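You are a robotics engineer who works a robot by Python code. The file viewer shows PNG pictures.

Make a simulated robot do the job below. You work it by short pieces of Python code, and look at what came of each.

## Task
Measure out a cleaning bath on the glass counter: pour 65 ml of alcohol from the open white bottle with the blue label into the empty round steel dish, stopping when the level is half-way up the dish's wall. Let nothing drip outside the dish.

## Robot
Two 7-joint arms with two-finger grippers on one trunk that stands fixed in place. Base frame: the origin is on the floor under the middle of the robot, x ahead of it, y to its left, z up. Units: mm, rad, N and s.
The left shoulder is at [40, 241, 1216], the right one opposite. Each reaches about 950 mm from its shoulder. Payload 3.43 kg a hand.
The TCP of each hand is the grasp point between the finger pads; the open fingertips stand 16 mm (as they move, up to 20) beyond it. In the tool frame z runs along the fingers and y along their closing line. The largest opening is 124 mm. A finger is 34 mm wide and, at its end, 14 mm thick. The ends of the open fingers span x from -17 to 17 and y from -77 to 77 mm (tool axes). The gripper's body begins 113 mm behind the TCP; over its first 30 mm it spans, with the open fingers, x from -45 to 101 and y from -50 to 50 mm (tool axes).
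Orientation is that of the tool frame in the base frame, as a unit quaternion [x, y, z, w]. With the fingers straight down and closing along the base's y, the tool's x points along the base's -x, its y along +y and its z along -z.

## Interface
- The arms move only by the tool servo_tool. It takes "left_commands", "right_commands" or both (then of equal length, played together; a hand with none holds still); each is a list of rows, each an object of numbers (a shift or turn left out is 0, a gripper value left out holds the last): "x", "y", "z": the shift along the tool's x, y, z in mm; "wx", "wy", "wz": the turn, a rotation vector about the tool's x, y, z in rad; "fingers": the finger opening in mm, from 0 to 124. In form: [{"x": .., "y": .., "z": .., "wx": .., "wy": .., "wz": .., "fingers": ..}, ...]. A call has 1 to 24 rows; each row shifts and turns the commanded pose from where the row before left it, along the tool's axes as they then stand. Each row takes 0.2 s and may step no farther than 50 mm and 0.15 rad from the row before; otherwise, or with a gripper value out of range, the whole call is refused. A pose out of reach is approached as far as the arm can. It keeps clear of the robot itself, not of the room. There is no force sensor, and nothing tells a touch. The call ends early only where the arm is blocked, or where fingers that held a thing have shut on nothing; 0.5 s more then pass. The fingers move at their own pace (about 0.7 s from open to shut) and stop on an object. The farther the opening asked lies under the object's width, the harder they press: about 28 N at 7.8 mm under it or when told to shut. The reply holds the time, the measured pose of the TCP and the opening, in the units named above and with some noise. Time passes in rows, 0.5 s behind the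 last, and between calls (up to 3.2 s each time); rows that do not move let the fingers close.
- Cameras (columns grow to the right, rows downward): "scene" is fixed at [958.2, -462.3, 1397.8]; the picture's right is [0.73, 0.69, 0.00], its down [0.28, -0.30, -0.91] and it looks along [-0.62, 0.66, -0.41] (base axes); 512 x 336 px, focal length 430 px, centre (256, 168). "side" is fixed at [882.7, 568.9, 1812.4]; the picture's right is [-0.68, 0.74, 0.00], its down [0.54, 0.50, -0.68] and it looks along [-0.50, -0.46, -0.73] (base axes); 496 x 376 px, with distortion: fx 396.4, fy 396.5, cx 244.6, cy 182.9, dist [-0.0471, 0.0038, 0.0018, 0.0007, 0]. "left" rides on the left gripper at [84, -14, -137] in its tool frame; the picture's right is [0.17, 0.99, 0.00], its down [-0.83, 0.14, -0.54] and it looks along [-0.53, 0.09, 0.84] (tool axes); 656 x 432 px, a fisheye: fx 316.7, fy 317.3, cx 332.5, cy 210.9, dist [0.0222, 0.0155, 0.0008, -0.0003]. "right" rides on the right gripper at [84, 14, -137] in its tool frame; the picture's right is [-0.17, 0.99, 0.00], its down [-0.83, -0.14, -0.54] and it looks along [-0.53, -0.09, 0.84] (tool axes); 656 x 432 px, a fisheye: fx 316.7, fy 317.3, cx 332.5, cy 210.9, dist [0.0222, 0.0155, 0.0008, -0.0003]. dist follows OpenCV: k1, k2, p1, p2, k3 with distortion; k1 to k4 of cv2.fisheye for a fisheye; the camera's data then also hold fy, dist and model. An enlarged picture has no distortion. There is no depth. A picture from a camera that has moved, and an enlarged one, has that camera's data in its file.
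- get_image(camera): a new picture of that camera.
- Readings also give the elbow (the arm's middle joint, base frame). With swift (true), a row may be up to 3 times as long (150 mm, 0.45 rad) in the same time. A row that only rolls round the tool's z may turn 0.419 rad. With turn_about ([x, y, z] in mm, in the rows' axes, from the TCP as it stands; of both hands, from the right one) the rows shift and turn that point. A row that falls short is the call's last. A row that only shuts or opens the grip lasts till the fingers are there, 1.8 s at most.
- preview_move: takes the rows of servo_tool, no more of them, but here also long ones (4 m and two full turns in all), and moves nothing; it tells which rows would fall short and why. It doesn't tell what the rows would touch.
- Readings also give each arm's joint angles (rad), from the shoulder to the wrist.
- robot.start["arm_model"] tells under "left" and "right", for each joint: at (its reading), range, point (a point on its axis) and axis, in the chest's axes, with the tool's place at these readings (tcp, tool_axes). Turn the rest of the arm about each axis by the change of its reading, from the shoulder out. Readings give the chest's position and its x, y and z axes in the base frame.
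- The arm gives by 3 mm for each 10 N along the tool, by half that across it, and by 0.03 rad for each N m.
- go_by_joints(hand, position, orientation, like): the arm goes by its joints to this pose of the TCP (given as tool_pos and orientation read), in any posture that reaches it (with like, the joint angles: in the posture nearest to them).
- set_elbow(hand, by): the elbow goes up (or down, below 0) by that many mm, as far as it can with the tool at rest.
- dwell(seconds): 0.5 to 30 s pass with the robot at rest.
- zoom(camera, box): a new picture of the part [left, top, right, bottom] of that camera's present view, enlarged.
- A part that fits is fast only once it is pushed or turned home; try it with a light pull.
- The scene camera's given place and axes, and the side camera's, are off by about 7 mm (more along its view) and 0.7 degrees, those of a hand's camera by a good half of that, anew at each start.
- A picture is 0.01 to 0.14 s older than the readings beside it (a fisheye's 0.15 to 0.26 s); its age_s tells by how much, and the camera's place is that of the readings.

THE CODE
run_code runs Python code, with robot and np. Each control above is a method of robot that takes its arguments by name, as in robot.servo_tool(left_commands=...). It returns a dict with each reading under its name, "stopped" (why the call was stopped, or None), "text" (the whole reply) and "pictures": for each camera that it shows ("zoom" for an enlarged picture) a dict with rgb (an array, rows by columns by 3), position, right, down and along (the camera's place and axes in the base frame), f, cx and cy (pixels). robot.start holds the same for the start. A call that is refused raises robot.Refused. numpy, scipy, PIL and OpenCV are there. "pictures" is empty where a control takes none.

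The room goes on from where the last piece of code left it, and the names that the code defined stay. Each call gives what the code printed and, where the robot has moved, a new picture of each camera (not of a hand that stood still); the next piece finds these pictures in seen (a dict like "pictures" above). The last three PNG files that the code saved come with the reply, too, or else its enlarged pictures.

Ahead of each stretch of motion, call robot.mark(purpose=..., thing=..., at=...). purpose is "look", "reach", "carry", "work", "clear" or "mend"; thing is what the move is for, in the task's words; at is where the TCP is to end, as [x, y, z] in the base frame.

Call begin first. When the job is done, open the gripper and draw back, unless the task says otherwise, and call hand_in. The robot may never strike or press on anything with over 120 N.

Request:
begin()

```text
The code runs in /workdir/runs/start0.
clock: 0.0
left_tool_pos: [352.0, 530.8, 1260.8]
left_orientation: [0.001, 1.0, 0.001, -0.001]
left_finger_gap: 124.1
left_joint angles: [2.115, -0.168, 1.33, 1.676, 0.168, 2.267, 0.675]
left_elbow: [351.9, 209.7, 1410.1]
right_tool_pos: [326.2, -93.9, 1231.4]
right_orientation: [-0.057, 0.998, 0.001, -0.001]
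right_finger_gap: 123.8
right_joint angles: [2.032, 0.56, -1.251, 2.058, -1.801, 2.334, -2.468]
right_elbow: [326.4, -412.5, 1366.9]
chest position: [-0.1, -0.1, 1215.6]
chest axes: [[1.0, 0.0, 0.0], [0.0, 1.0, 0.0], [0.0, 0.0, 1.0]]
at 0 s; pictures: scene, right, left, side
```

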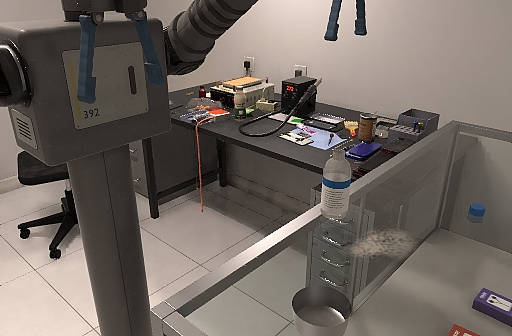

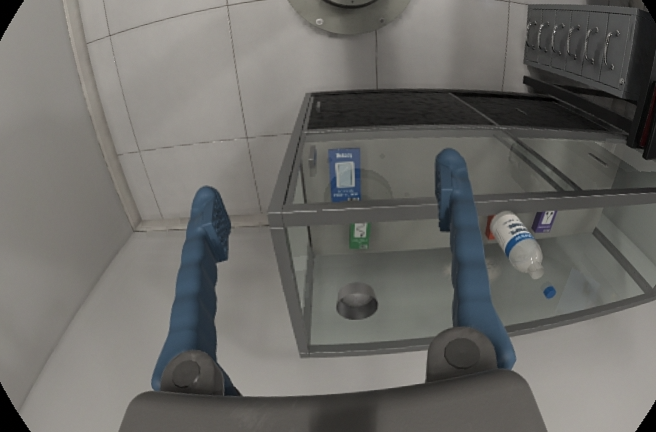

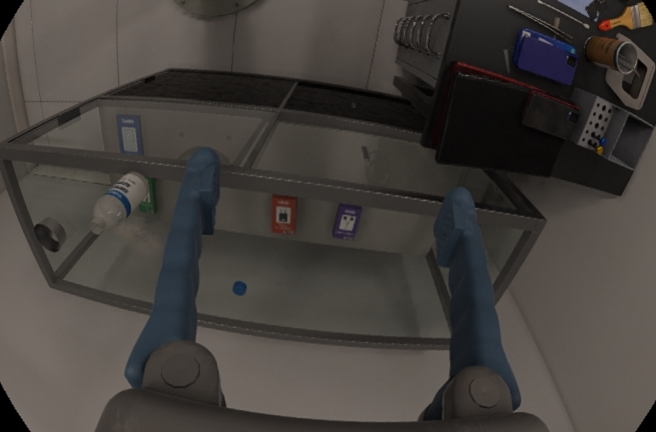

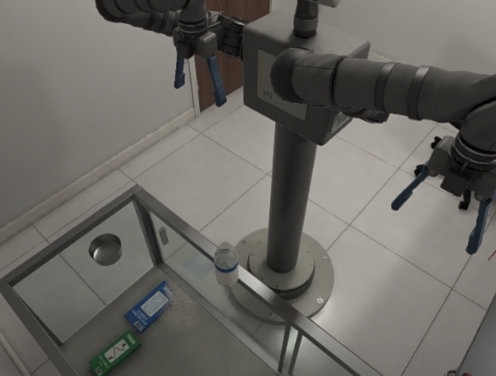

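```python
import json
from PIL import Image
S=robot.start
print(S.keys())
print(S['text'])
print(json.dumps(S['arm_model'],default=lambda o:np.array(o).tolist()))
for k,p in S['pictures'].items():
    print(k,{a:(b if a!='rgb' else b.shape) for a,b in p.items()})
Z={}
Z['sc_b']=robot.zoom(camera='scene',box=[290,140,380,230])['pictures']['zoom']
Z['sc_d']=robot.zoom(camera='scene',box=[280,270,370,336])['pictures']['zoom']
Z['si_b']=robot.zoom(camera='side',box=[190,228,262,300])['pictures']['zoom']
for k,p in Z.items():
    print(k,{a:(b if a!='rgb' else b.shape) for a,b in p.items()})
```

```text
dict_keys(['stopped', 'text', 'clock', 'left_tool_pos', 'left_orientation', 'left_finger_gap', 'left_joint angles', 'left_elbow', 'right_tool_pos', 'right_orientation', 'right_finger_gap', 'right_joint angles', 'right_elbow', 'chest position', 'chest axes', 'pictures', 'arm_model'])
clock: 0.0
left_tool_pos: [352.0, 530.8, 1260.8]
left_orientation: [0.001, 1.0, 0.001, -0.001]
left_finger_gap: 124.1
left_joint angles: [2.115, -0.168, 1.33, 1.676, 0.168, 2.267, 0.675]
left_elbow: [351.9, 209.7, 1410.1]
right_tool_pos: [326.2, -93.9, 1231.4]
right_orientation: [-0.057, 0.998, 0.001, -0.001]
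right_finger_gap: 123.8
right_joint angles: [2.032, 0.56, -1.251, 2.058, -1.801, 2.334, -2.468]
right_elbow: [326.4, -412.5, 1366.9]
chest position: [-0.1, -0.1, 1215.6]
chest axes: [[1.0, 0.0, 0.0], [0.0, 1.0, 0.0], [0.0, 0.0, 1.0]]
{"left": {"at": [2.11464, -0.16738, 1.33064, 1.67621, 0.16685, 2.26701, 0.67579], "range": [[-1.15192, 2.96706], [-0.40143, 2.56563], [-2.56563, 2.56563], [0.03491, 2.51327], [-2.86234, 2.86234], [-2.86234, 2.86234], [-3.00197, 3.00197]], "point": [[40.0, 168.3, 0.0], [40.0, 241.2, 0.0], [132.7, 222.9, 56.1], [349.5, 210.1, 195.8], [368.0, 311.4, 237.3], [351.3, 530.8, 289.8], [351.4, 530.9, 234.8]], "axis": [[0.0, -1.0, 0.0], [-0.5175, 0.0, 0.8557], [-0.8437, 0.1667, -0.5102], [-0.5365, -0.2345, 0.8107], [0.0735, -0.97, -0.2319], [-0.5423, -0.676, 0.4989], [-0.0006, -0.0014, 1.0]], "slides": [false, false, false, false, false, false, false], "tcp": [351.5, 531.1, 44.8], "tool_axes": [[-1.0, 0.0004, -0.0006], [0.0004, 1.0, 0.0014], [0.0006, 0.0014, -1.0]]}, "right": {"at": [2.03087, 0.56095, -1.2521, 2.05844, -1.80153, 2.33368, -2.46755], "range": [[-1.15192, 2.96706], [-0.40143, 2.56563], [-2.56563, 2.56563], [0.03491, 2.51327], [-2.86234, 2.86234], [-2.86234, 2.86234], [-3.00197, 3.00197]], "point": [[40.0, -168.4, 0.0], [40.0, -241.3, 0.0], [123.4, -299.7, 41.3], [327.7, -411.0, 153.5], [344.9, -311.7, 200.0], [327.1, -94.6, 261.1], [327.1, -94.5, 206.1]], "axis": [[0.0, -1.0, 0.0], [0.4439, 0.0, -0.8961], [0.7587, -0.532, 0.3759], [-0.5709, -0.2653, 0.777], [-0.0784, 0.9597, 0.27], [-0.6151, 0.6111, -0.4982], [-0.0012, 0.002, -1.0]], "slides": [false, false, false, false, false, false, false], "tcp": [326.8, -94.1, 16.1], "tool_axes": [[-0.9934, -0.1147, 0.001], [-0.1147, 0.9934, 0.0022], [-0.0012, 0.002, -1.0]]}}
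scene {'position': array([ 958.2, -462.3, 1397.8]), 'right': array([0.7278, 0.6858, 0.    ]), 'down': array([ 0.2828, -0.3001, -0.911 ]), 'along': array([-0.6248,  0.663 , -0.4124]), 'f': 430.0, 'cx': 256.0, 'cy': 168.0, 'age_s': 0.108, 'rgb': (336, 512, 3)}
right {'position': array([ 242.8,  -89.4, 1369.7]), 'right': array([0.0514, 0.9987, 0.0012]), 'down': array([ 0.8414, -0.0439,  0.5386]), 'along': array([ 0.5379, -0.0267, -0.8426]), 'f': 316.7, 'cx': 332.5, 'cy': 210.9, 'fy': 317.3, 'dist': array([ 0.0222,  0.0155,  0.0008, -0.0003]), 'model': 'fisheye', 'age_s': 0.186, 'rgb': (432, 656, 3)}
left {'position': array([ 268.7,  518.4, 1398.3]), 'right': array([-1.675e-01,  9.858e-01, -2.000e-04]), 'down': array([0.8302, 0.1412, 0.5393]), 'along': array([ 0.5317,  0.0902, -0.8421]), 'f': 316.7, 'cx': 332.5, 'cy': 210.9, 'fy': 317.3, 'dist': array([ 0.0222,  0.0155,  0.0008, -0.0003]), 'model': 'fisheye', 'age_s': 0.194, 'rgb': (432, 656, 3)}
side {'position': array([ 882.7,  568.9, 1812.4]), 'right': array([-0.6753,  0.7375,  0.    ]), 'down': array([ 0.5407,  0.4951, -0.68  ]), 'along': array([-0.5015, -0.4592, -0.7332]), 'f': 396.4, 'cx': 244.6, 'cy': 182.9, 'fy': 396.5, 'dist': array([-0.0471,  0.0038,  0.0018,  0.0007,  0.    ]), 'model': 'radial', 'age_s': 0.103, 'rgb': (376, 496, 3)}
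sc_b {'position': array([ 958.2, -462.3, 1397.8]), 'right': array([0.7278, 0.6858, 0.    ]), 'down': array([ 0.2828, -0.3001, -0.911 ]), 'along': array([-0.6248,  0.663 , -0.4124]), 'f': 1605.5, 'cx': -38.9, 'cy': 104.5, 'age_s': 0.108, 'rgb': (336, 512, 3)}
sc_d {'position': array([ 958.2, -462.3, 1397.8]), 'right': array([0.7278, 0.6858, 0.    ]), 'down': array([ 0.2828, -0.3001, -0.911 ]), 'along': array([-0.6248,  0.663 , -0.4124]), 'f': 2189.3, 'cx': -95.3, 'cy': -519.3, 'age_s': 0.108, 'rgb': (336, 512, 3)}
si_b {'position': array([ 882.7,  568.9, 1812.4]), 'right': array([-0.6753,  0.7375,  0.    ]), 'down': array([ 0.5407,  0.4951, -0.68  ]), 'along': array([-0.5015, -0.4592, -0.7332]), 'f': 2055.9, 'cx': 345.0, 'cy': -234.1, 'age_s': 0.103, 'rgb': (375, 496, 3)}
at 0 s; pictures: 002_zoom.png, 003_zoom.png, 004_zoom.png
```

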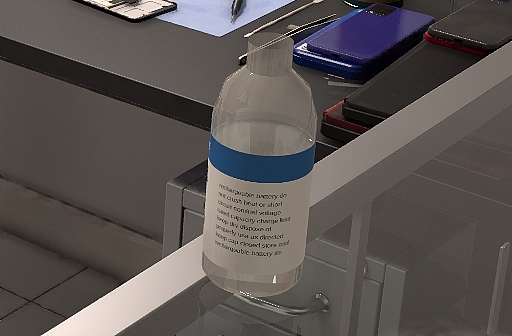

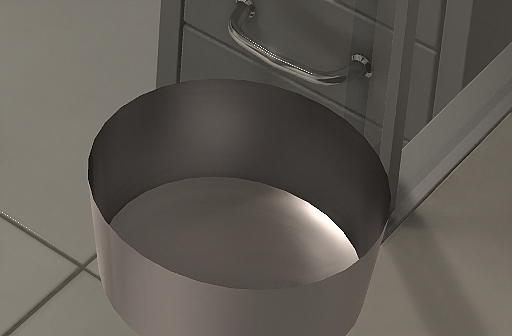

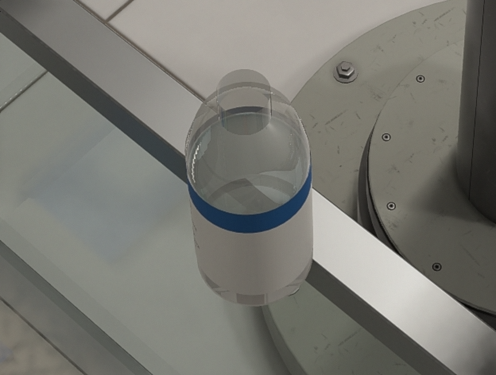

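```python
Z['si_d']=robot.zoom(camera='side',box=[70,222,140,276])['pictures']['zoom']
Z['r_d']=robot.zoom(camera='right',box=[312,270,402,332])['pictures']['zoom']
Z['r_b']=robot.zoom(camera='right',box=[465,200,575,290])['pictures']['zoom']
for k,p in Z.items():
    print(k,{a:(b if a!='rgb' else b.shape) for a,b in p.items()})
```

```text
sc_b {'position': array([ 958.2, -462.3, 1397.8]), 'right': array([0.7278, 0.6858, 0.    ]), 'down': array([ 0.2828, -0.3001, -0.911 ]), 'along': array([-0.6248,  0.663 , -0.4124]), 'f': 1605.5, 'cx': -38.9, 'cy': 104.5, 'age_s': 0.108, 'rgb': (336, 512, 3)}
sc_d {'position': array([ 958.2, -462.3, 1397.8]), 'right': array([0.7278, 0.6858, 0.    ]), 'down': array([ 0.2828, -0.3001, -0.911 ]), 'along': array([-0.6248,  0.663 , -0.4124]), 'f': 2189.3, 'cx': -95.3, 'cy': -519.3, 'age_s': 0.108, 'rgb': (336, 512, 3)}
si_b {'position': array([ 882.7,  568.9, 1812.4]), 'right': array([-0.6753,  0.7375,  0.    ]), 'down': array([ 0.5407,  0.4951, -0.68  ]), 'along': array([-0.5015, -0.4592, -0.7332]), 'f': 2055.9, 'cx': 345.0, 'cy': -234.1, 'age_s': 0.103, 'rgb': (375, 496, 3)}
si_d {'position': array([ 882.7,  568.9, 1812.4]), 'right': array([-0.6753,  0.7375,  0.    ]), 'down': array([ 0.5407,  0.4951, -0.68  ]), 'along': array([-0.5015, -0.4592, -0.7332]), 'f': 2715.7, 'cx': 1213.0, 'cy': -268.8, 'age_s': 0.103, 'rgb': (375, 496, 3)}
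r_d {'position': array([ 242.8,  -89.4, 1369.7]), 'right': array([0.0514, 0.9987, 0.0012]), 'down': array([ 0.8414, -0.0439,  0.5386]), 'along': array([ 0.5379, -0.0267, -0.8426]), 'f': 2175.3, 'cx': 147.6, 'cy': -318.9, 'age_s': 0.186, 'rgb': (656, 656, 3)}
r_b {'position': array([ 242.8,  -89.4, 1369.7]), 'right': array([0.0514, 0.9987, 0.0012]), 'down': array([ 0.8414, -0.0439,  0.5386]), 'along': array([ 0.5379, -0.0267, -0.8426]), 'f': 1272.4, 'cx': -563.5, 'cy': 156.2, 'age_s': 0.186, 'rgb': (656, 656, 3)}
at 0 s; pictures: 005_zoom.png, 006_zoom.png, 007_zoom.png
```

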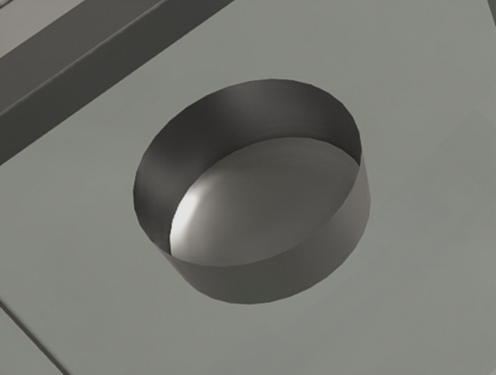

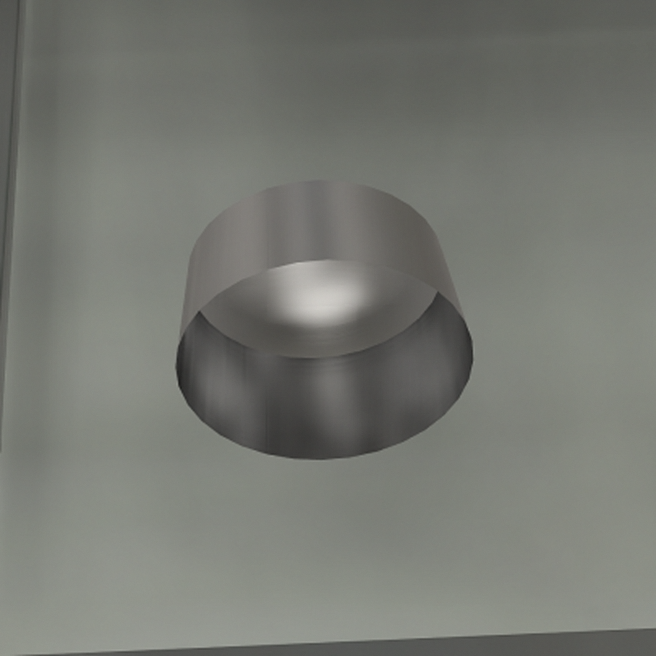

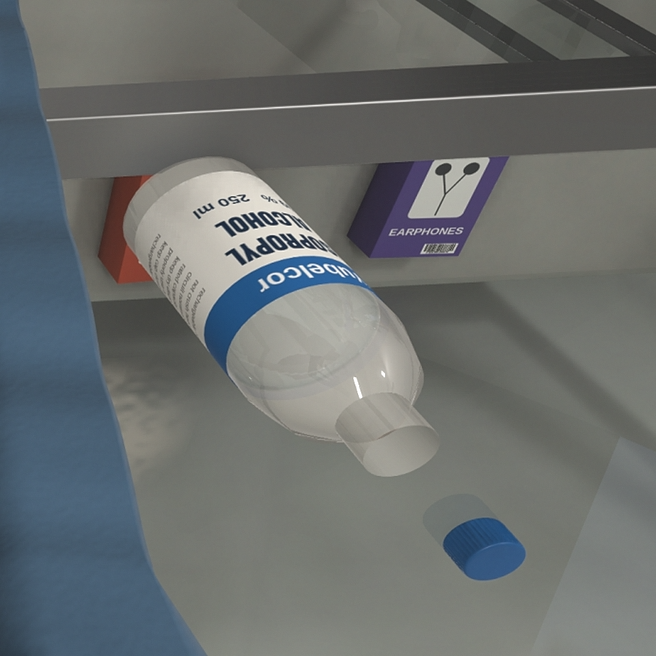

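```python
Z['l_b']=robot.zoom(camera='left',box=[75,160,170,245])['pictures']['zoom']
Z['l_d']=robot.zoom(camera='left',box=[15,205,90,262])['pictures']['zoom']
Z['sc_all']=robot.zoom(camera='scene',box=[220,130,512,336])['pictures']['zoom']
for k in ['l_b','l_d']:
    p=Z[k]
    print(k,{a:(b if a!='rgb' else b.shape) for a,b in p.items()})
import os
print(os.listdir('.'))
```

```text
l_b {'position': array([ 268.7,  518.4, 1398.3]), 'right': array([-1.675e-01,  9.858e-01, -2.000e-04]), 'down': array([0.8302, 0.1412, 0.5393]), 'along': array([ 0.5317,  0.0902, -0.8421]), 'f': 1383.9, 'cx': 1429.3, 'cy': 374.9, 'age_s': 0.194, 'rgb': (656, 656, 3)}
l_d {'position': array([ 268.7,  518.4, 1398.3]), 'right': array([-1.675e-01,  9.858e-01, -2.000e-04]), 'down': array([0.8302, 0.1412, 0.5393]), 'along': array([ 0.5317,  0.0902, -0.8421]), 'f': 1223.6, 'cx': 1801.1, 'cy': 199.6, 'age_s': 0.194, 'rgb': (656, 656, 3)}
['now.json', '.link', '.new', '.mark', '.shown', 'printed.txt', 'pics']
at 0 s; pictures: 008_zoom.png, 009_zoom.png, 010_zoom.png
```

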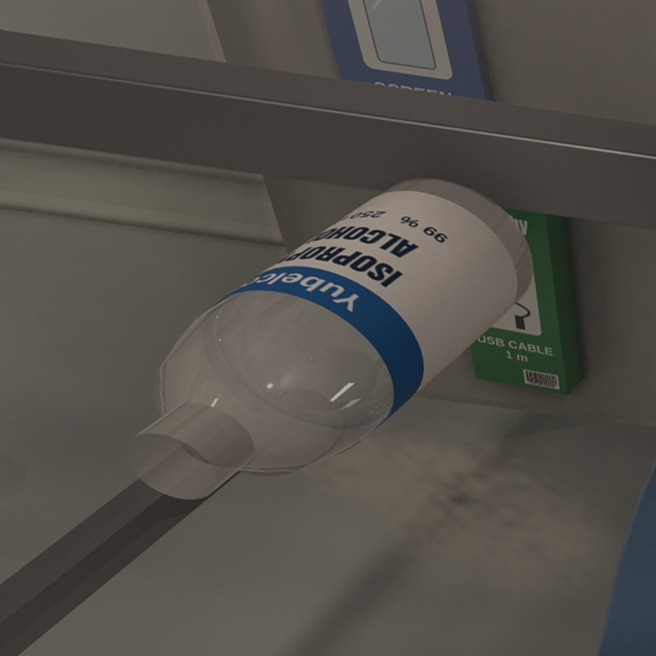

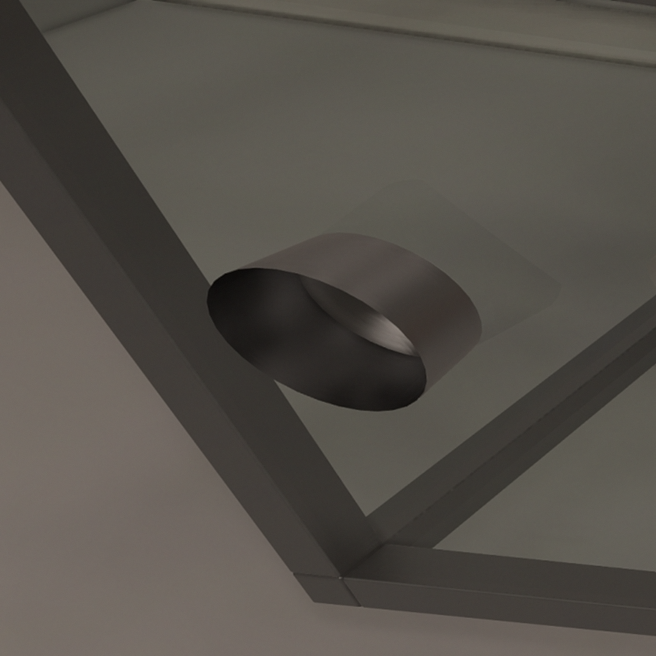

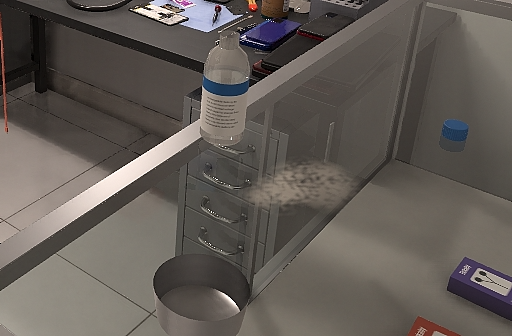

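```python
from scipy.spatial.transform import Rotation as Rot
from scipy.optimize import least_squares
import cv2
def ray(p,u,v):
    d=p['right']*(u-p['cx'])/p['f']+p['down']*(v-p['cy'])/p.get('fy',p['f'])+p['along']
    return np.array(p['position'],float),d/np.linalg.norm(d)
def proj(p,X):
    X=np.atleast_2d(X)-p['position']
    z=X@p['along']
    return np.c_[p['cx']+p['f']*(X@p['right'])/z,p['cy']+p.get('fy',p['f'])*(X@p['down'])/z]
def tri(obs):
    A=np.zeros((3,3));b=np.zeros(3);R=[]
    for p,u,v in obs:
        o,d=ray(p,u,v);M=np.eye(3)-np.outer(d,d);A+=M;b+=M@o;R.append((o,M))
    X=np.linalg.solve(A,b)
    return X.round(1),[round(float(np.linalg.norm(M@(X-o))),1) for o,M in R]
print('dish rim',tri([(Z['sc_d'],240,184),(Z['si_d'],248,172.5),(Z['r_d'],324.5,359.5),(Z['l_d'],317,339)]))
print('mouth',tri([(Z['sc_b'],271,38),(Z['si_b'],243,88),(Z['r_b'],399,452),(Z['l_b'],174,466)]))
print('cap',tri([(Z['sc_all'],456,125),(Z['r_b'],495,561)]))
print(os.listdir('pics'))
def save(p,name,s=2,box=None,gain=1.0):
    a=p['rgb'] if isinstance(p,dict) else p
    if box: a=a[box[1]:box[3],box[0]:box[2]]
    a=np.clip(a.astype(float)*gain,0,255).astype(np.uint8)
    Image.fromarray(cv2.resize(a,None,fx=s,fy=s,interpolation=cv2.INTER_CUBIC)).save(name)
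Z['sc_bt']=robot.zoom(camera='scene',box=[300,140,380,192])['pictures']['zoom']
Z['sc_bb']=robot.zoom(camera='scene',box=[296,178,376,230])['pictures']['zoom']
save(Z['sc_bt'],'a.png',2,gain=1.4);save(Z['sc_bb'],'b.png',2,gain=1.4);save(Z['si_b'],'c.png',3,box=[140,50,360,320],gain=1.3)
```

```text
dish rim (array([710.2, -64.7, 979.9]), [2.1, 1.4, 1.9, 2.4])
mouth (array([ 552.3,  205. , 1084.7]), [5.3, 2.3, 6.3, 5.6])
cap (array([762.2, 395.7, 964.2]), [4.7, 4.7])
['001_scene.png', '001_right.png', '007_zoom.json', '004_zoom.png', '008_zoom.png', '000_scene.png', '003_zoom.json', '005_zoom.png', '000_left.json', '001_right.json', '000_left.png', '002_zoom.json', '000_scene.json', '007_zoom.png', '001_side.png', '001_side.json', '010_zoom.json', '008_zoom.json', '009_zoom.png', '000_right.png', '001_left.png', '001_left.json', '006_zoom.json', '006_zoom.png', '004_zoom.json', '000_side.json', '010_zoom.png', '003_zoom.png', '009_zoom.json', '002_zoom.png', '005_zoom.json', '001_scene.json', '000_right.json', '000_side.png']
at 0 s; pictures: a.png, b.png, c.png
```

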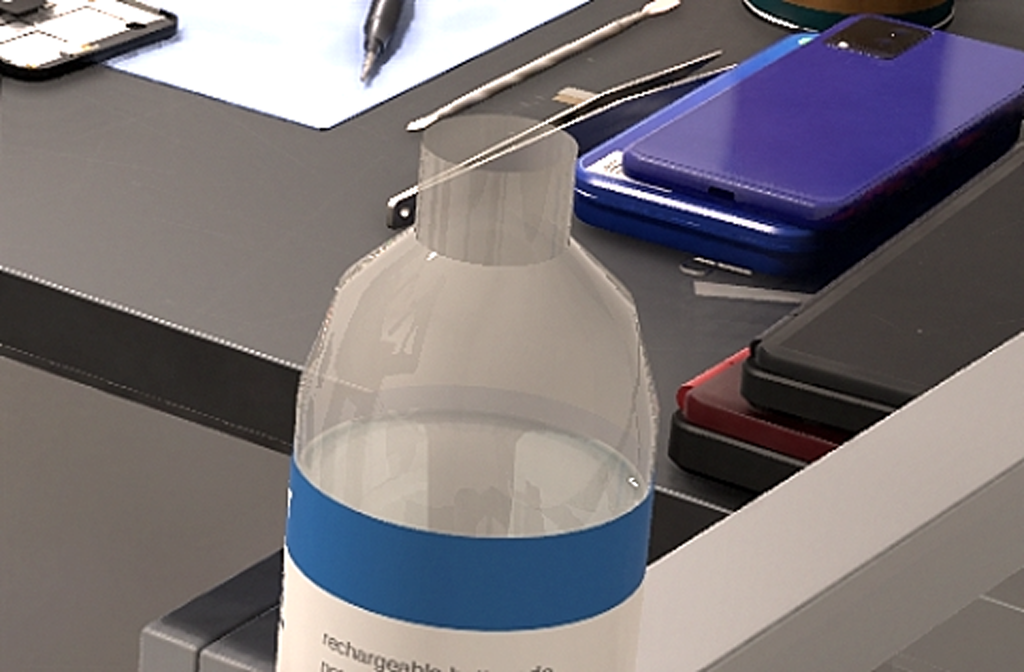

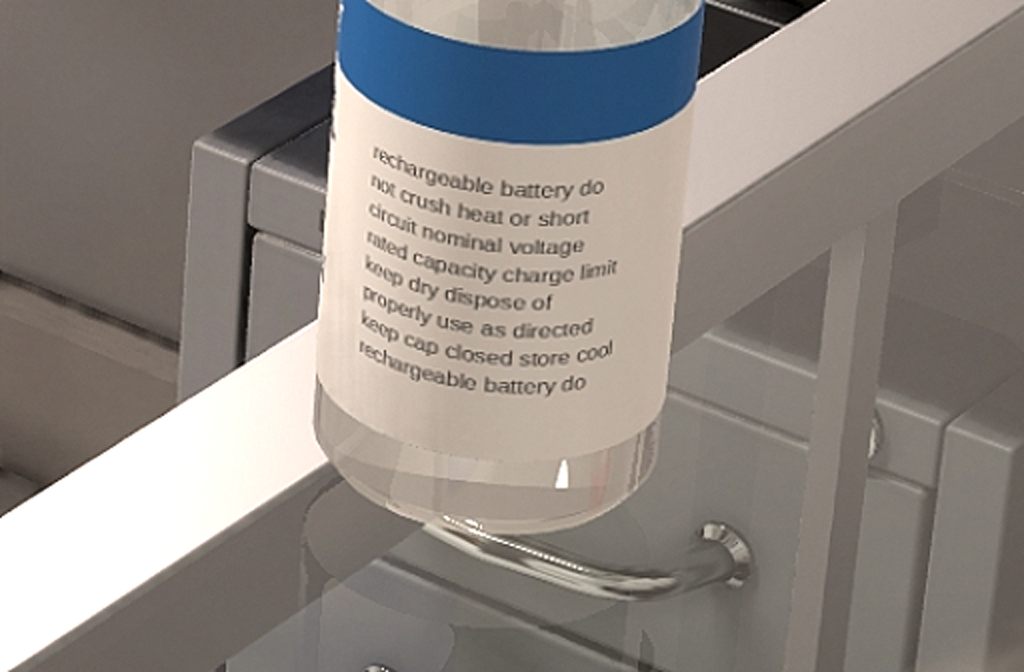

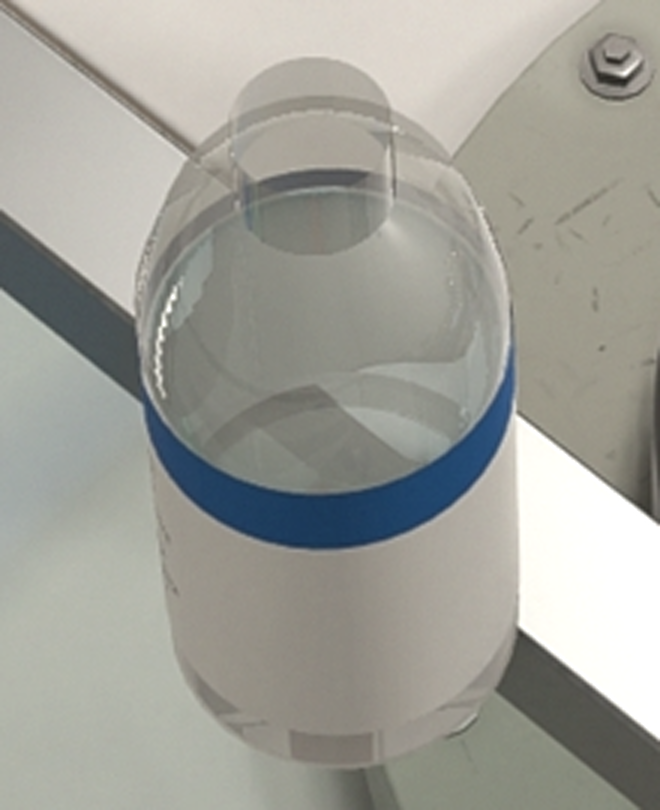

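```python
Z['sc_c']=robot.zoom(camera='scene',box=[125,283,205,335])['pictures']['zoom']
Z['si_c']=robot.zoom(camera='side',box=[100,165,176,222])['pictures']['zoom']
Z['r_c']=robot.zoom(camera='right',box=[240,180,320,260])['pictures']['zoom']
Z['l_c']=robot.zoom(camera='left',box=[0,120,60,180])['pictures']['zoom']
Z['si_c2']=robot.zoom(camera='side',box=[0,250,76,307])['pictures']['zoom']
Z['r_c2']=robot.zoom(camera='right',box=[270,315,350,395])['pictures']['zoom']
def mont(keys,name,cols=2,gain=1.3):
    ims=[np.clip((Z[k]['rgb'] if isinstance(k,str) else k).astype(float)*gain,0,255).astype(np.uint8) for k in keys]
    H=max(i.shape[0] for i in ims);W=max(i.shape[1] for i in ims)
    rows=(len(ims)+cols-1)//cols
    M=np.zeros((H*rows,W*cols,3),np.uint8)
    for n,i in enumerate(ims):
        M[(n//cols)*H:(n//cols)*H+i.shape[0],(n%cols)*W:(n%cols)*W+i.shape[1]]=i
    Image.fromarray(M).save(name)
mont(['sc_c','si_c','si_c2'],'a.png');mont(['r_c','l_c'],'b.png');mont(['r_c2','l_d'],'c.png')
```

```text
at 0 s; pictures: a.png, b.png, c.png
```

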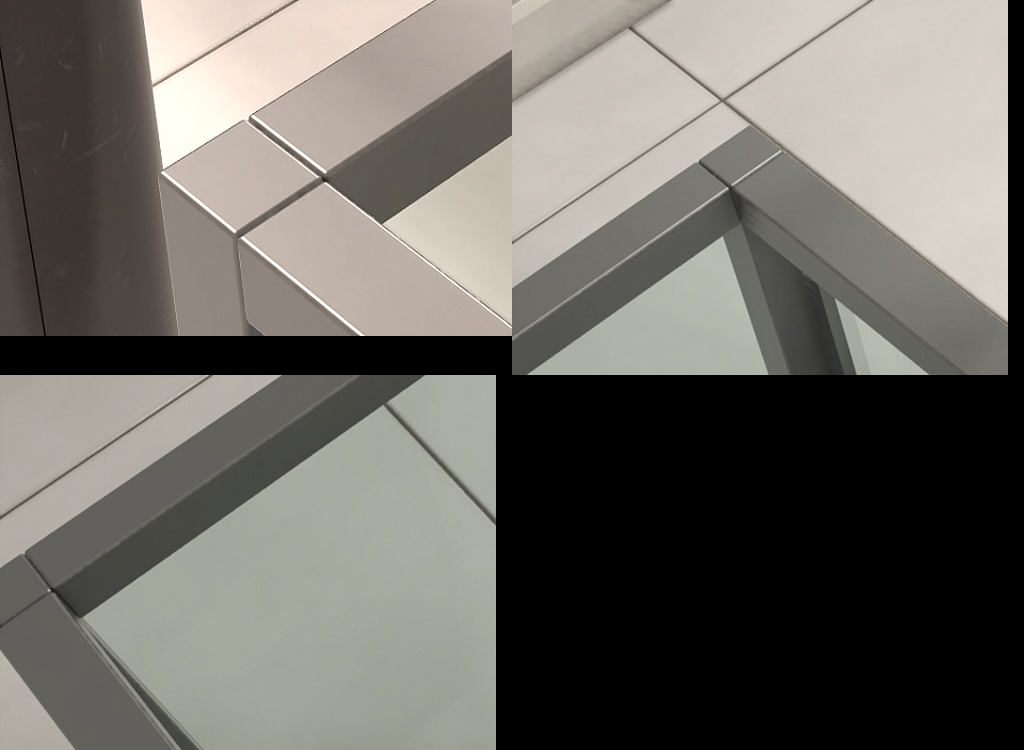

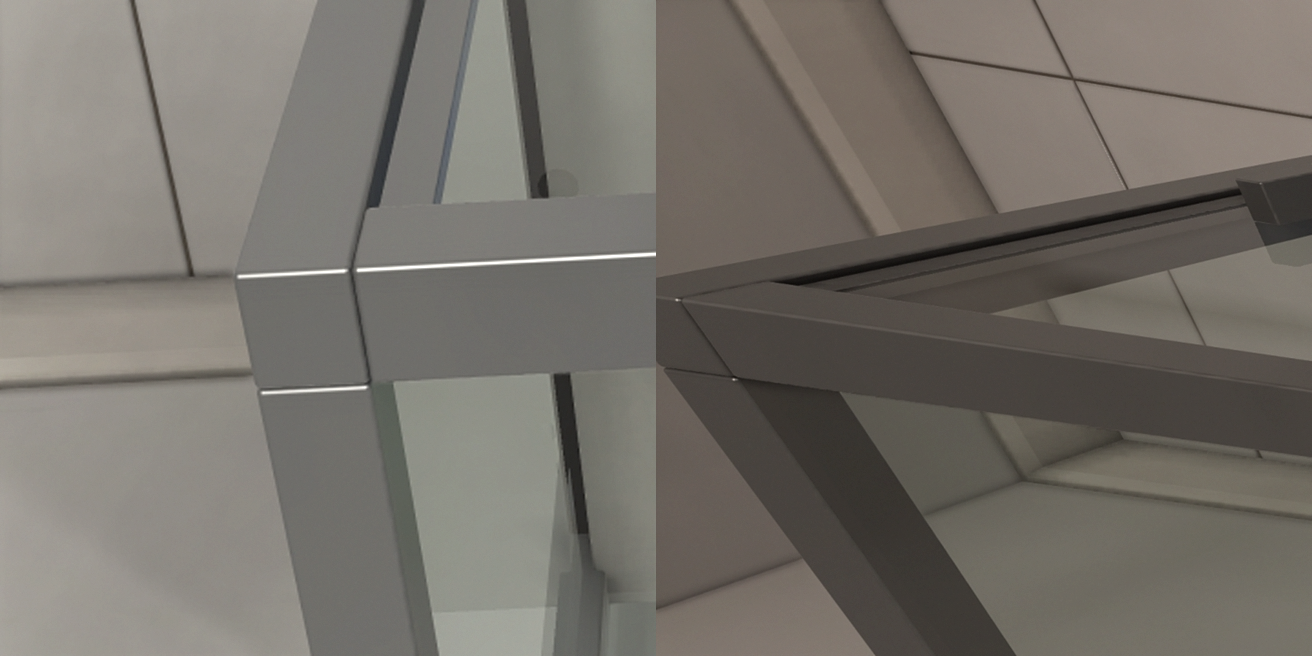

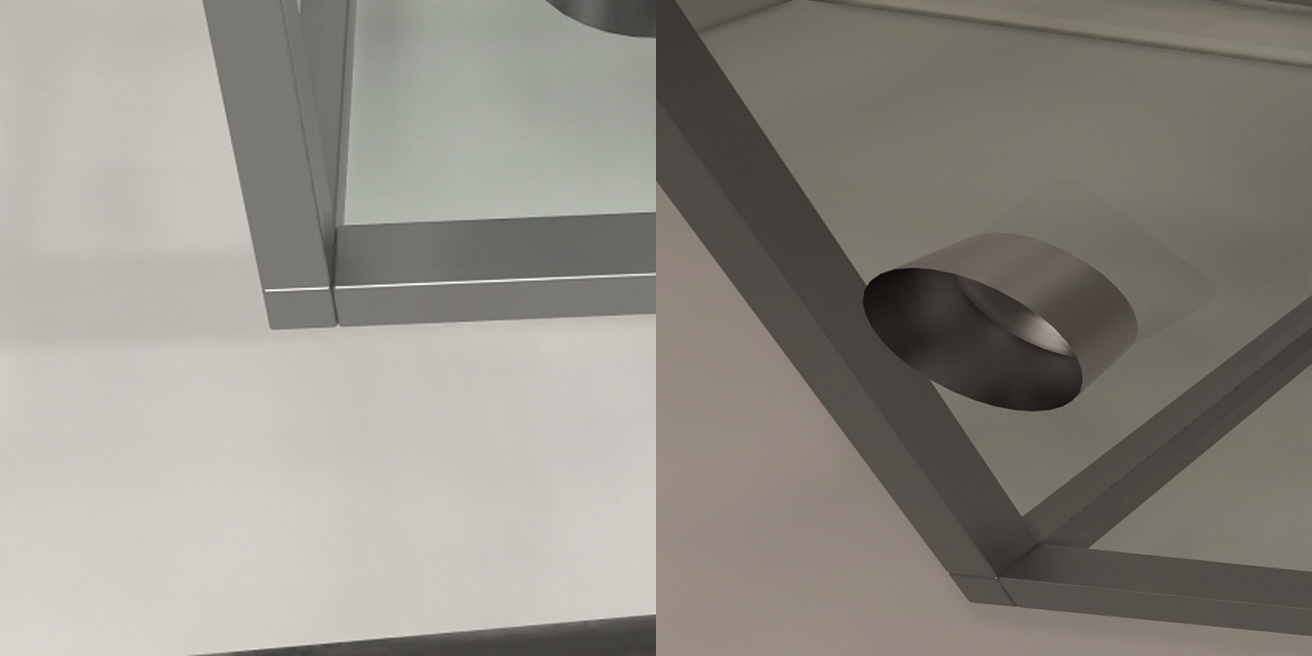

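```python
Z['sc_c3']=robot.zoom(camera='scene',box=[415,100,495,152])['pictures']['zoom']
Z['l_c3']=robot.zoom(camera='left',box=[500,185,570,255])['pictures']['zoom']
Z['sc_rf']=robot.zoom(camera='scene',box=[50,10,200,110])['pictures']['zoom']
Z['sc_lf']=robot.zoom(camera='scene',box=[305,0,385,52])['pictures']['zoom']
Z['si_rf']=robot.zoom(camera='side',box=[155,45,245,113])['pictures']['zoom']
Z['si_lf']=robot.zoom(camera='side',box=[380,170,496,260])['pictures']['zoom']
Z['r_f1']=robot.zoom(camera='right',box=[160,175,260,275])['pictures']['zoom']
Z['r_f2']=robot.zoom(camera='right',box=[405,140,505,240])['pictures']['zoom']
mont(['sc_c3','l_c3'],'a.png',gain=1.6);mont(['sc_rf','sc_lf','si_rf','si_lf'],'b.png');mont(['r_f1','r_f2'],'c.png')
```

```text
at 0 s; pictures: a.png, b.png, c.png
```

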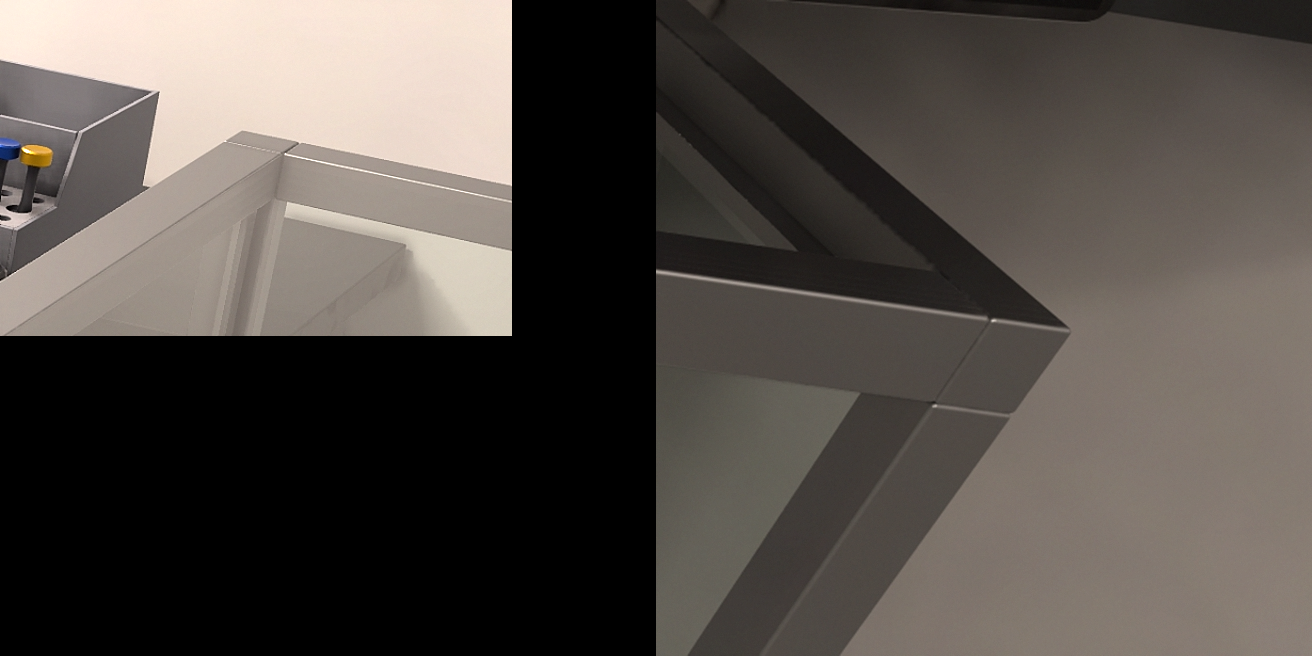

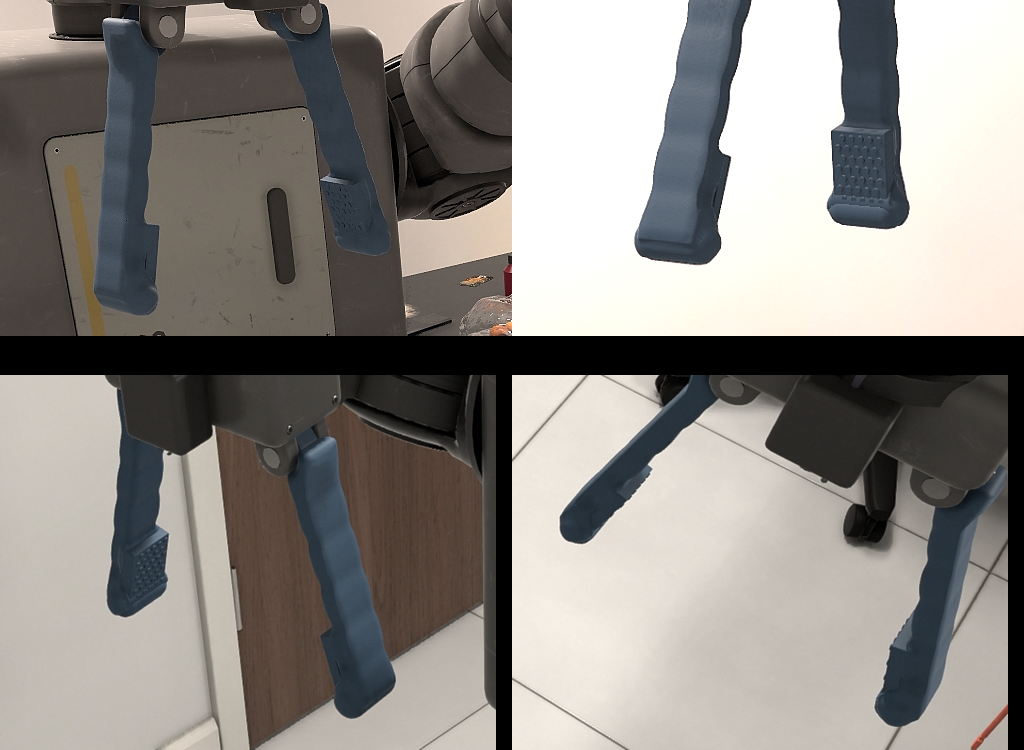

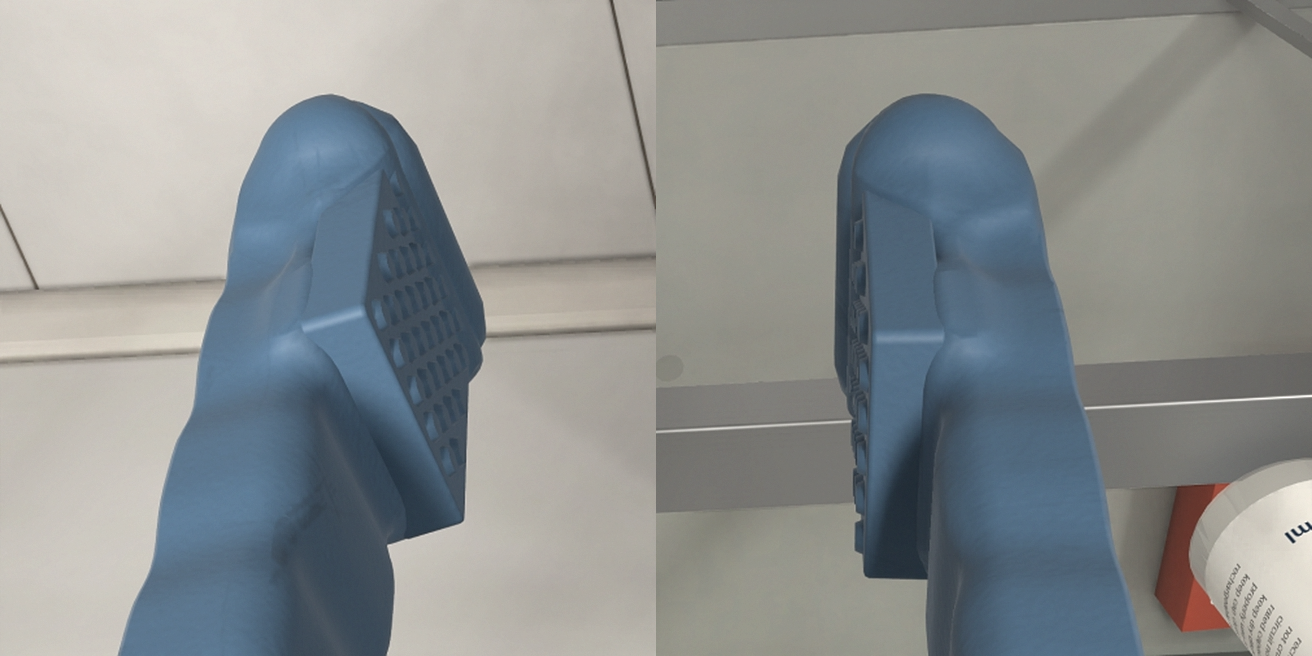

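```python
def camof(k): return {'sc':'scene','si':'side','r':'right','l':'left'}[k.split('_')[0]]
CAMS=['scene','side','right','left']
def corr(p,c):
    # c: 6 params in the camera's own axes (shift mm, rotation rad)
    B=np.c_[p['right'],p['down'],p['along']]
    U,_,Vt=np.linalg.svd(B);B=U@Vt
    B2=B@Rot.from_rotvec(c[3:]).as_matrix()
    q=dict(p);q['position']=p['position']+B@c[:3];q['right'],q['down'],q['along']=B2.T
    return q
PTS={'C1':[('sc_c',325,178),('si_c',219,187),('r_c',370,384),('l_c',80,380)],
'C1b':[('sc_c',248,117),('si_c',269,150),('r_c',353,270),('l_c',24,300)],
'C2':[('si_c2',51,215),('r_c2',332,288),('l_d',342,578)],
'C3':[('sc_c3',283,153),('l_c3',278,404)],
'C3b':[('sc_c3',226,141),('l_c3',335,319)],
'F':[('si_c',210,100),('l_c',417,78)]}
for k,o in PTS.items(): print(k,tri([(Z[a],u,v) for a,u,v in o]))
PAD=[('right','r_f1',1,-1,364,308),('right','r_f1',-1,-1,464,522),('right','r_f2',1,1,217,337),('right','r_f2',-1,1,209,577),
('left','sc_lf',1,1,320,131),('left','sc_lf',-1,1,373,133),('right','sc_rf',1,1,321,179),('right','sc_rf',-1,1,347,184),('right','si_rf',1,-1,168,160),('right','si_rf',-1,-1,139,185)]
CIRC={'rim':{'sc_d':[(88,170),(391,200),(225,79),(255,288),(120,108),(350,124),(130,245),(360,260)],
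 'si_d':[(134,195),(362,150),(270,79),(225,266),(170,256)],'r_d':[(176,365),(473,355),(330,260),(318,459),(200,311),(438,292)],'l_d':[(207,300),(427,380),(255,268),(378,410),(415,354)]},
 'dbot':{'sc_d':[(215,177),(110,222),(359,259)],'si_d':[(305,137),(360,165),(170,245),(250,303),(370,205)],'r_d':[(320,180),(315,358),(200,311),(438,292)],'l_d':[(340,233),(481,328),(415,354)]},
 'mouth':{'sc_bt':[(210,69),(289,73),(247,56.5),(252,86)],'si_b':[(244,69),(217,93),(271,91)],'r_b':[(387,476),(439,443),(360,460),(412,427)],'l_b':[(128,455),(150,433),(195,499),(217,480)]},
 'ltop':{'sc_bt':[(240,269),(175,254),(305,260)],'si_b':[(248,214),(205,199),(295,195)],'r_b':[(227,355),(330,281),(265,300)],'l_b':[(270,291),(394,388),(345,318)]},
 'lblue':{'sc_bt':[(235,315),(170,300),(300,306)],'si_b':[(247,233),(205,216),(295,213)],'r_b':[(204,330),(305,256),(245,272)],'l_b':[(300,266),(424,365),(375,294)]},
 'lbot':{'sc_bb':[(250,231),(180,213),(315,218)],'si_b':[(252,294)],'r_b':[(135,235),(220,171),(165,190)],'l_b':[(415,192),(518,280),(480,220)]}}
def circ(c,r,n=360,R=None):
    t=np.linspace(0,2*np.pi,n,endpoint=False);P=np.c_[r*np.cos(t),r*np.sin(t),0*t]
    return np.array(c)+(P if R is None else P@R.T)
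def cdist(p,c,r,uv,R=None):
    q=proj(p,circ(c,r,360,R));uv=np.array(uv,float)
    i=np.argmin(((q[None]-uv[:,None])**2).sum(2),1)
    t=q[(i+1)%360]-q[i-1];t/=np.linalg.norm(t,axis=1)[:,None]
    d=uv-q[i];return d[:,0]*t[:,1]-d[:,1]*t[:,0]
names=['zt','dx','dy','dr','dh','drb','bx','by','br','bh','mr','hl1','hl2','hl3','pa','pb','pc']
x0=[950,710,-65,37,30,36,552,205,28,135,12,85,68,12,11,62,-22]
pn=list(PTS);p0=[tri([(Z[a],u,v) for a,u,v in PTS[k]])[0][:2] for k in pn]
X0=np.r_[np.zeros(24),x0,np.ravel(p0)]
def circles(g):
    return {'rim':([g['dx'],g['dy'],g['zt']+g['dh']],g['dr']),'dbot':([g['dx'],g['dy'],g['zt']+.5],g['drb']),'mouth':([g['bx'],g['by'],g['zt']+g['bh']],g['mr']),
    'ltop':([g['bx'],g['by'],g['zt']+g['hl1']],g['br']),'lblue':([g['bx'],g['by'],g['zt']+g['hl2']],g['br']),'lbot':([g['bx'],g['by'],g['zt']+g['hl3']],g['br'])}
def res(X,verb=False):
    C={c:X[6*i:6*i+6] for i,c in enumerate(CAMS)};g=dict(zip(names,X[24:]));P=X[24+len(names):].reshape(-1,2)
    cz={k:corr(Z[k],C[camof(k)]) for k in ZK};r=[]
    for c in CAMS:
        s=[4,4,7,.007,.007,.007] if c in('scene','side') else [2.3,2.3,3,.004,.004,.004]
        r+=list(C[c]/s)
    for k,xy in zip(pn,P):
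        for a,u,v in PTS[k]:
            e=proj(cz[a],[xy[0],xy[1],0 if k=='F' else g['zt']])[0]-[u,v];r+=list(e/2)
            if verb:print(k,a,e.round(1))
    for h,a,sx,sy,u,v in PAD:
        W=np.array(S[h+'_tool_pos'])+Rot.from_quat(S[h+'_orientation']).apply([sx*g['pa'],sy*g['pb'],g['pc']])
        e=proj(cz[a],W)[0]-[u,v];r+=list(e/(8 if a[0]=='r' else 3))
        if verb:print('pad',a,e.round(1))
    for k,(c,rr) in circles(g).items():
        for a,uv in CIRC[k].items():
            e=cdist(cz[a],c,rr,uv);r+=list(e/1.5)
            if verb:print(k,a,e.round(1))
    return np.array(r)
ZK=list(Z)
sol=least_squares(res,X0,loss='soft_l1',x_scale=np.r_[np.tile([1,1,1,.001,.001,.001],4),np.ones(len(X0)-24)])
res(sol.x,True)
sd=np.sqrt(np.diag(np.linalg.inv(sol.jac.T@sol.jac)))
CC={c:sol.x[6*i:6*i+6] for i,c in enumerate(CAMS)};G=dict(zip(names,sol.x[24:]))
for c in CAMS:print(c,CC[c].round(4))
for n,s in zip(names,sd[24:]):print(n,round(G[n],1),'+-',round(s,1))
print(sol.x[24+len(names):].reshape(-1,2).round(1))
```

```text
C1 (array([ 541. , -185. ,  946.7]), [4.2, 0.5, 0.9, 3.5])
C1b (array([ 511.6, -185.3,  946.9]), [4.1, 0.4, 1.7, 2.9])
C2 (array([ 930.7, -181.6,  942.9]), [0.6, 2.3, 2.6])
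C3 (array([526.4, 963.4, 954.8]), [3.5, 3.5])
C3b (array([497.6, 963.5, 954.4]), [3.3, 3.3])
F (array([ 466.1, -312.6,  763.4]), [66.6, 66.6])
C1 sc_c [-0.2 -3.2]
C1 si_c [-0.5 -2.5]
C1 r_c [0.5 2.5]
C1 l_c [-1.2  0.3]
C1b sc_c [-0.7 -3.4]
C1b si_c [ 2.5 -1.9]
C1b r_c [-1.   1.6]
C1b l_c [0.6 2.2]
C2 si_c2 [ 1.1 -1.1]
C2 r_c2 [1.9 4.5]
C2 l_d [-4.2  4.5]
C3 sc_c3 [ 0.6 -0.7]
C3 l_c3 [-0.2 -0.4]
C3b sc_c3 [-1.1 -0.7]
C3b l_c3 [0.  0.8]
F si_c [ -3.1 207. ]
F l_c [ 4.000e-01 -4.974e+02]
pad r_f1 [ 3.5 -0.1]
pad r_f1 [ 1.4 -3.7]
pad r_f2 [-1.1 -0.3]
pad r_f2 [-0.2 -1.6]
pad sc_lf [-1.  -1.4]
pad sc_lf [-1.1  0.5]
pad sc_rf [2.2 0.1]
pad sc_rf [8.4 0.4]
pad si_rf [ 1.4 -2.6]
pad si_rf [-4.4 -4.1]
rim sc_d [-0.  -0.1  0.2  0.9 -0.6  0.8  0.5 -1.4]
rim si_d [ 0.4 -0.7  0.4  0.1 -1.6]
rim r_d [ 0.4 -0.9  0.1  0.8  1.4 -0.3]
rim l_d [-0.9 -0.5 -0.9  2.4  2.9]
dbot sc_d [-3.2 -1.9  0.3]
dbot si_d [-1.1  0.  -0.5  4.4  3. ]
dbot r_d [ 5.2 -3.  -0.9 -1.3]
dbot l_d [2.1 5.4 1.4]
mouth sc_bt [ 0.3 -1.1  0.1 -1. ]
mouth si_b [-0.5  1.  -0. ]
mouth r_b [-0.4 -0.2 -2.1  2.6]
mouth l_b [ 1.6  1.  -0.8  0. ]
ltop sc_bt [0.3 0.8 0.2]
ltop si_b [ 0.4  0.9 -0.5]
ltop r_b [ 0.8 -1.2 -3. ]
ltop l_b [ 0.4 -0.1 -0.3]
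lblue sc_bt [ 0.2 -0.3  0.3]
lblue si_b [-0.4  0.6  0.3]
lblue r_b [-0.1  0.6 -1.9]
lblue l_b [-0.6 -0.2  1.2]
lbot sc_bb [ 0.5 -1.   1.2]
lbot si_b [0.1]
lbot r_b [-0.3  0.  -1.7]
lbot l_b [-0.2 -0.3  1. ]
scene [5.2967e+00 6.8860e+00 4.4727e+00 3.3000e-03 2.8000e-03 4.9000e-03]
side [ 2.4200e-01 -1.5602e+00  3.2945e+00 -6.8000e-03  1.0000e-04  4.7000e-03]
right [ 2.0287e+00 -1.5602e+00 -8.2797e+00  7.0000e-04  2.6000e-03  1.4000e-03]
left [ 1.6372e+00 -1.8772e+00  7.7100e-02  4.6000e-03  1.1000e-03 -1.8000e-03]
zt 944.2 +- 3.2
dx 712.2 +- 1.5
dy -62.0 +- 1.4
dr 40.1 +- 0.2
dh 34.4 +- 0.5
drb 36.7 +- 0.3
bx 554.0 +- 0.9
by 209.7 +- 1.4
br 26.9 +- 0.5
bh 137.6 +- 0.8
mr 11.5 +- 0.2
hl1 84.4 +- 0.7
hl2 69.0 +- 0.7
hl3 13.8 +- 0.7
pa 12.3 +- 0.4
pb 56.3 +- 0.6
pc -19.7 +- 2.7
[[ 541.9 -182.3]
 [ 512.2 -182.3]
 [ 930.3 -178.5]
 [ 529.7  977. ]
 [ 500.2  976.7]
 [ 270.1 -886.9]]
at 0 s; pictures: none, as the robot has not moved
```

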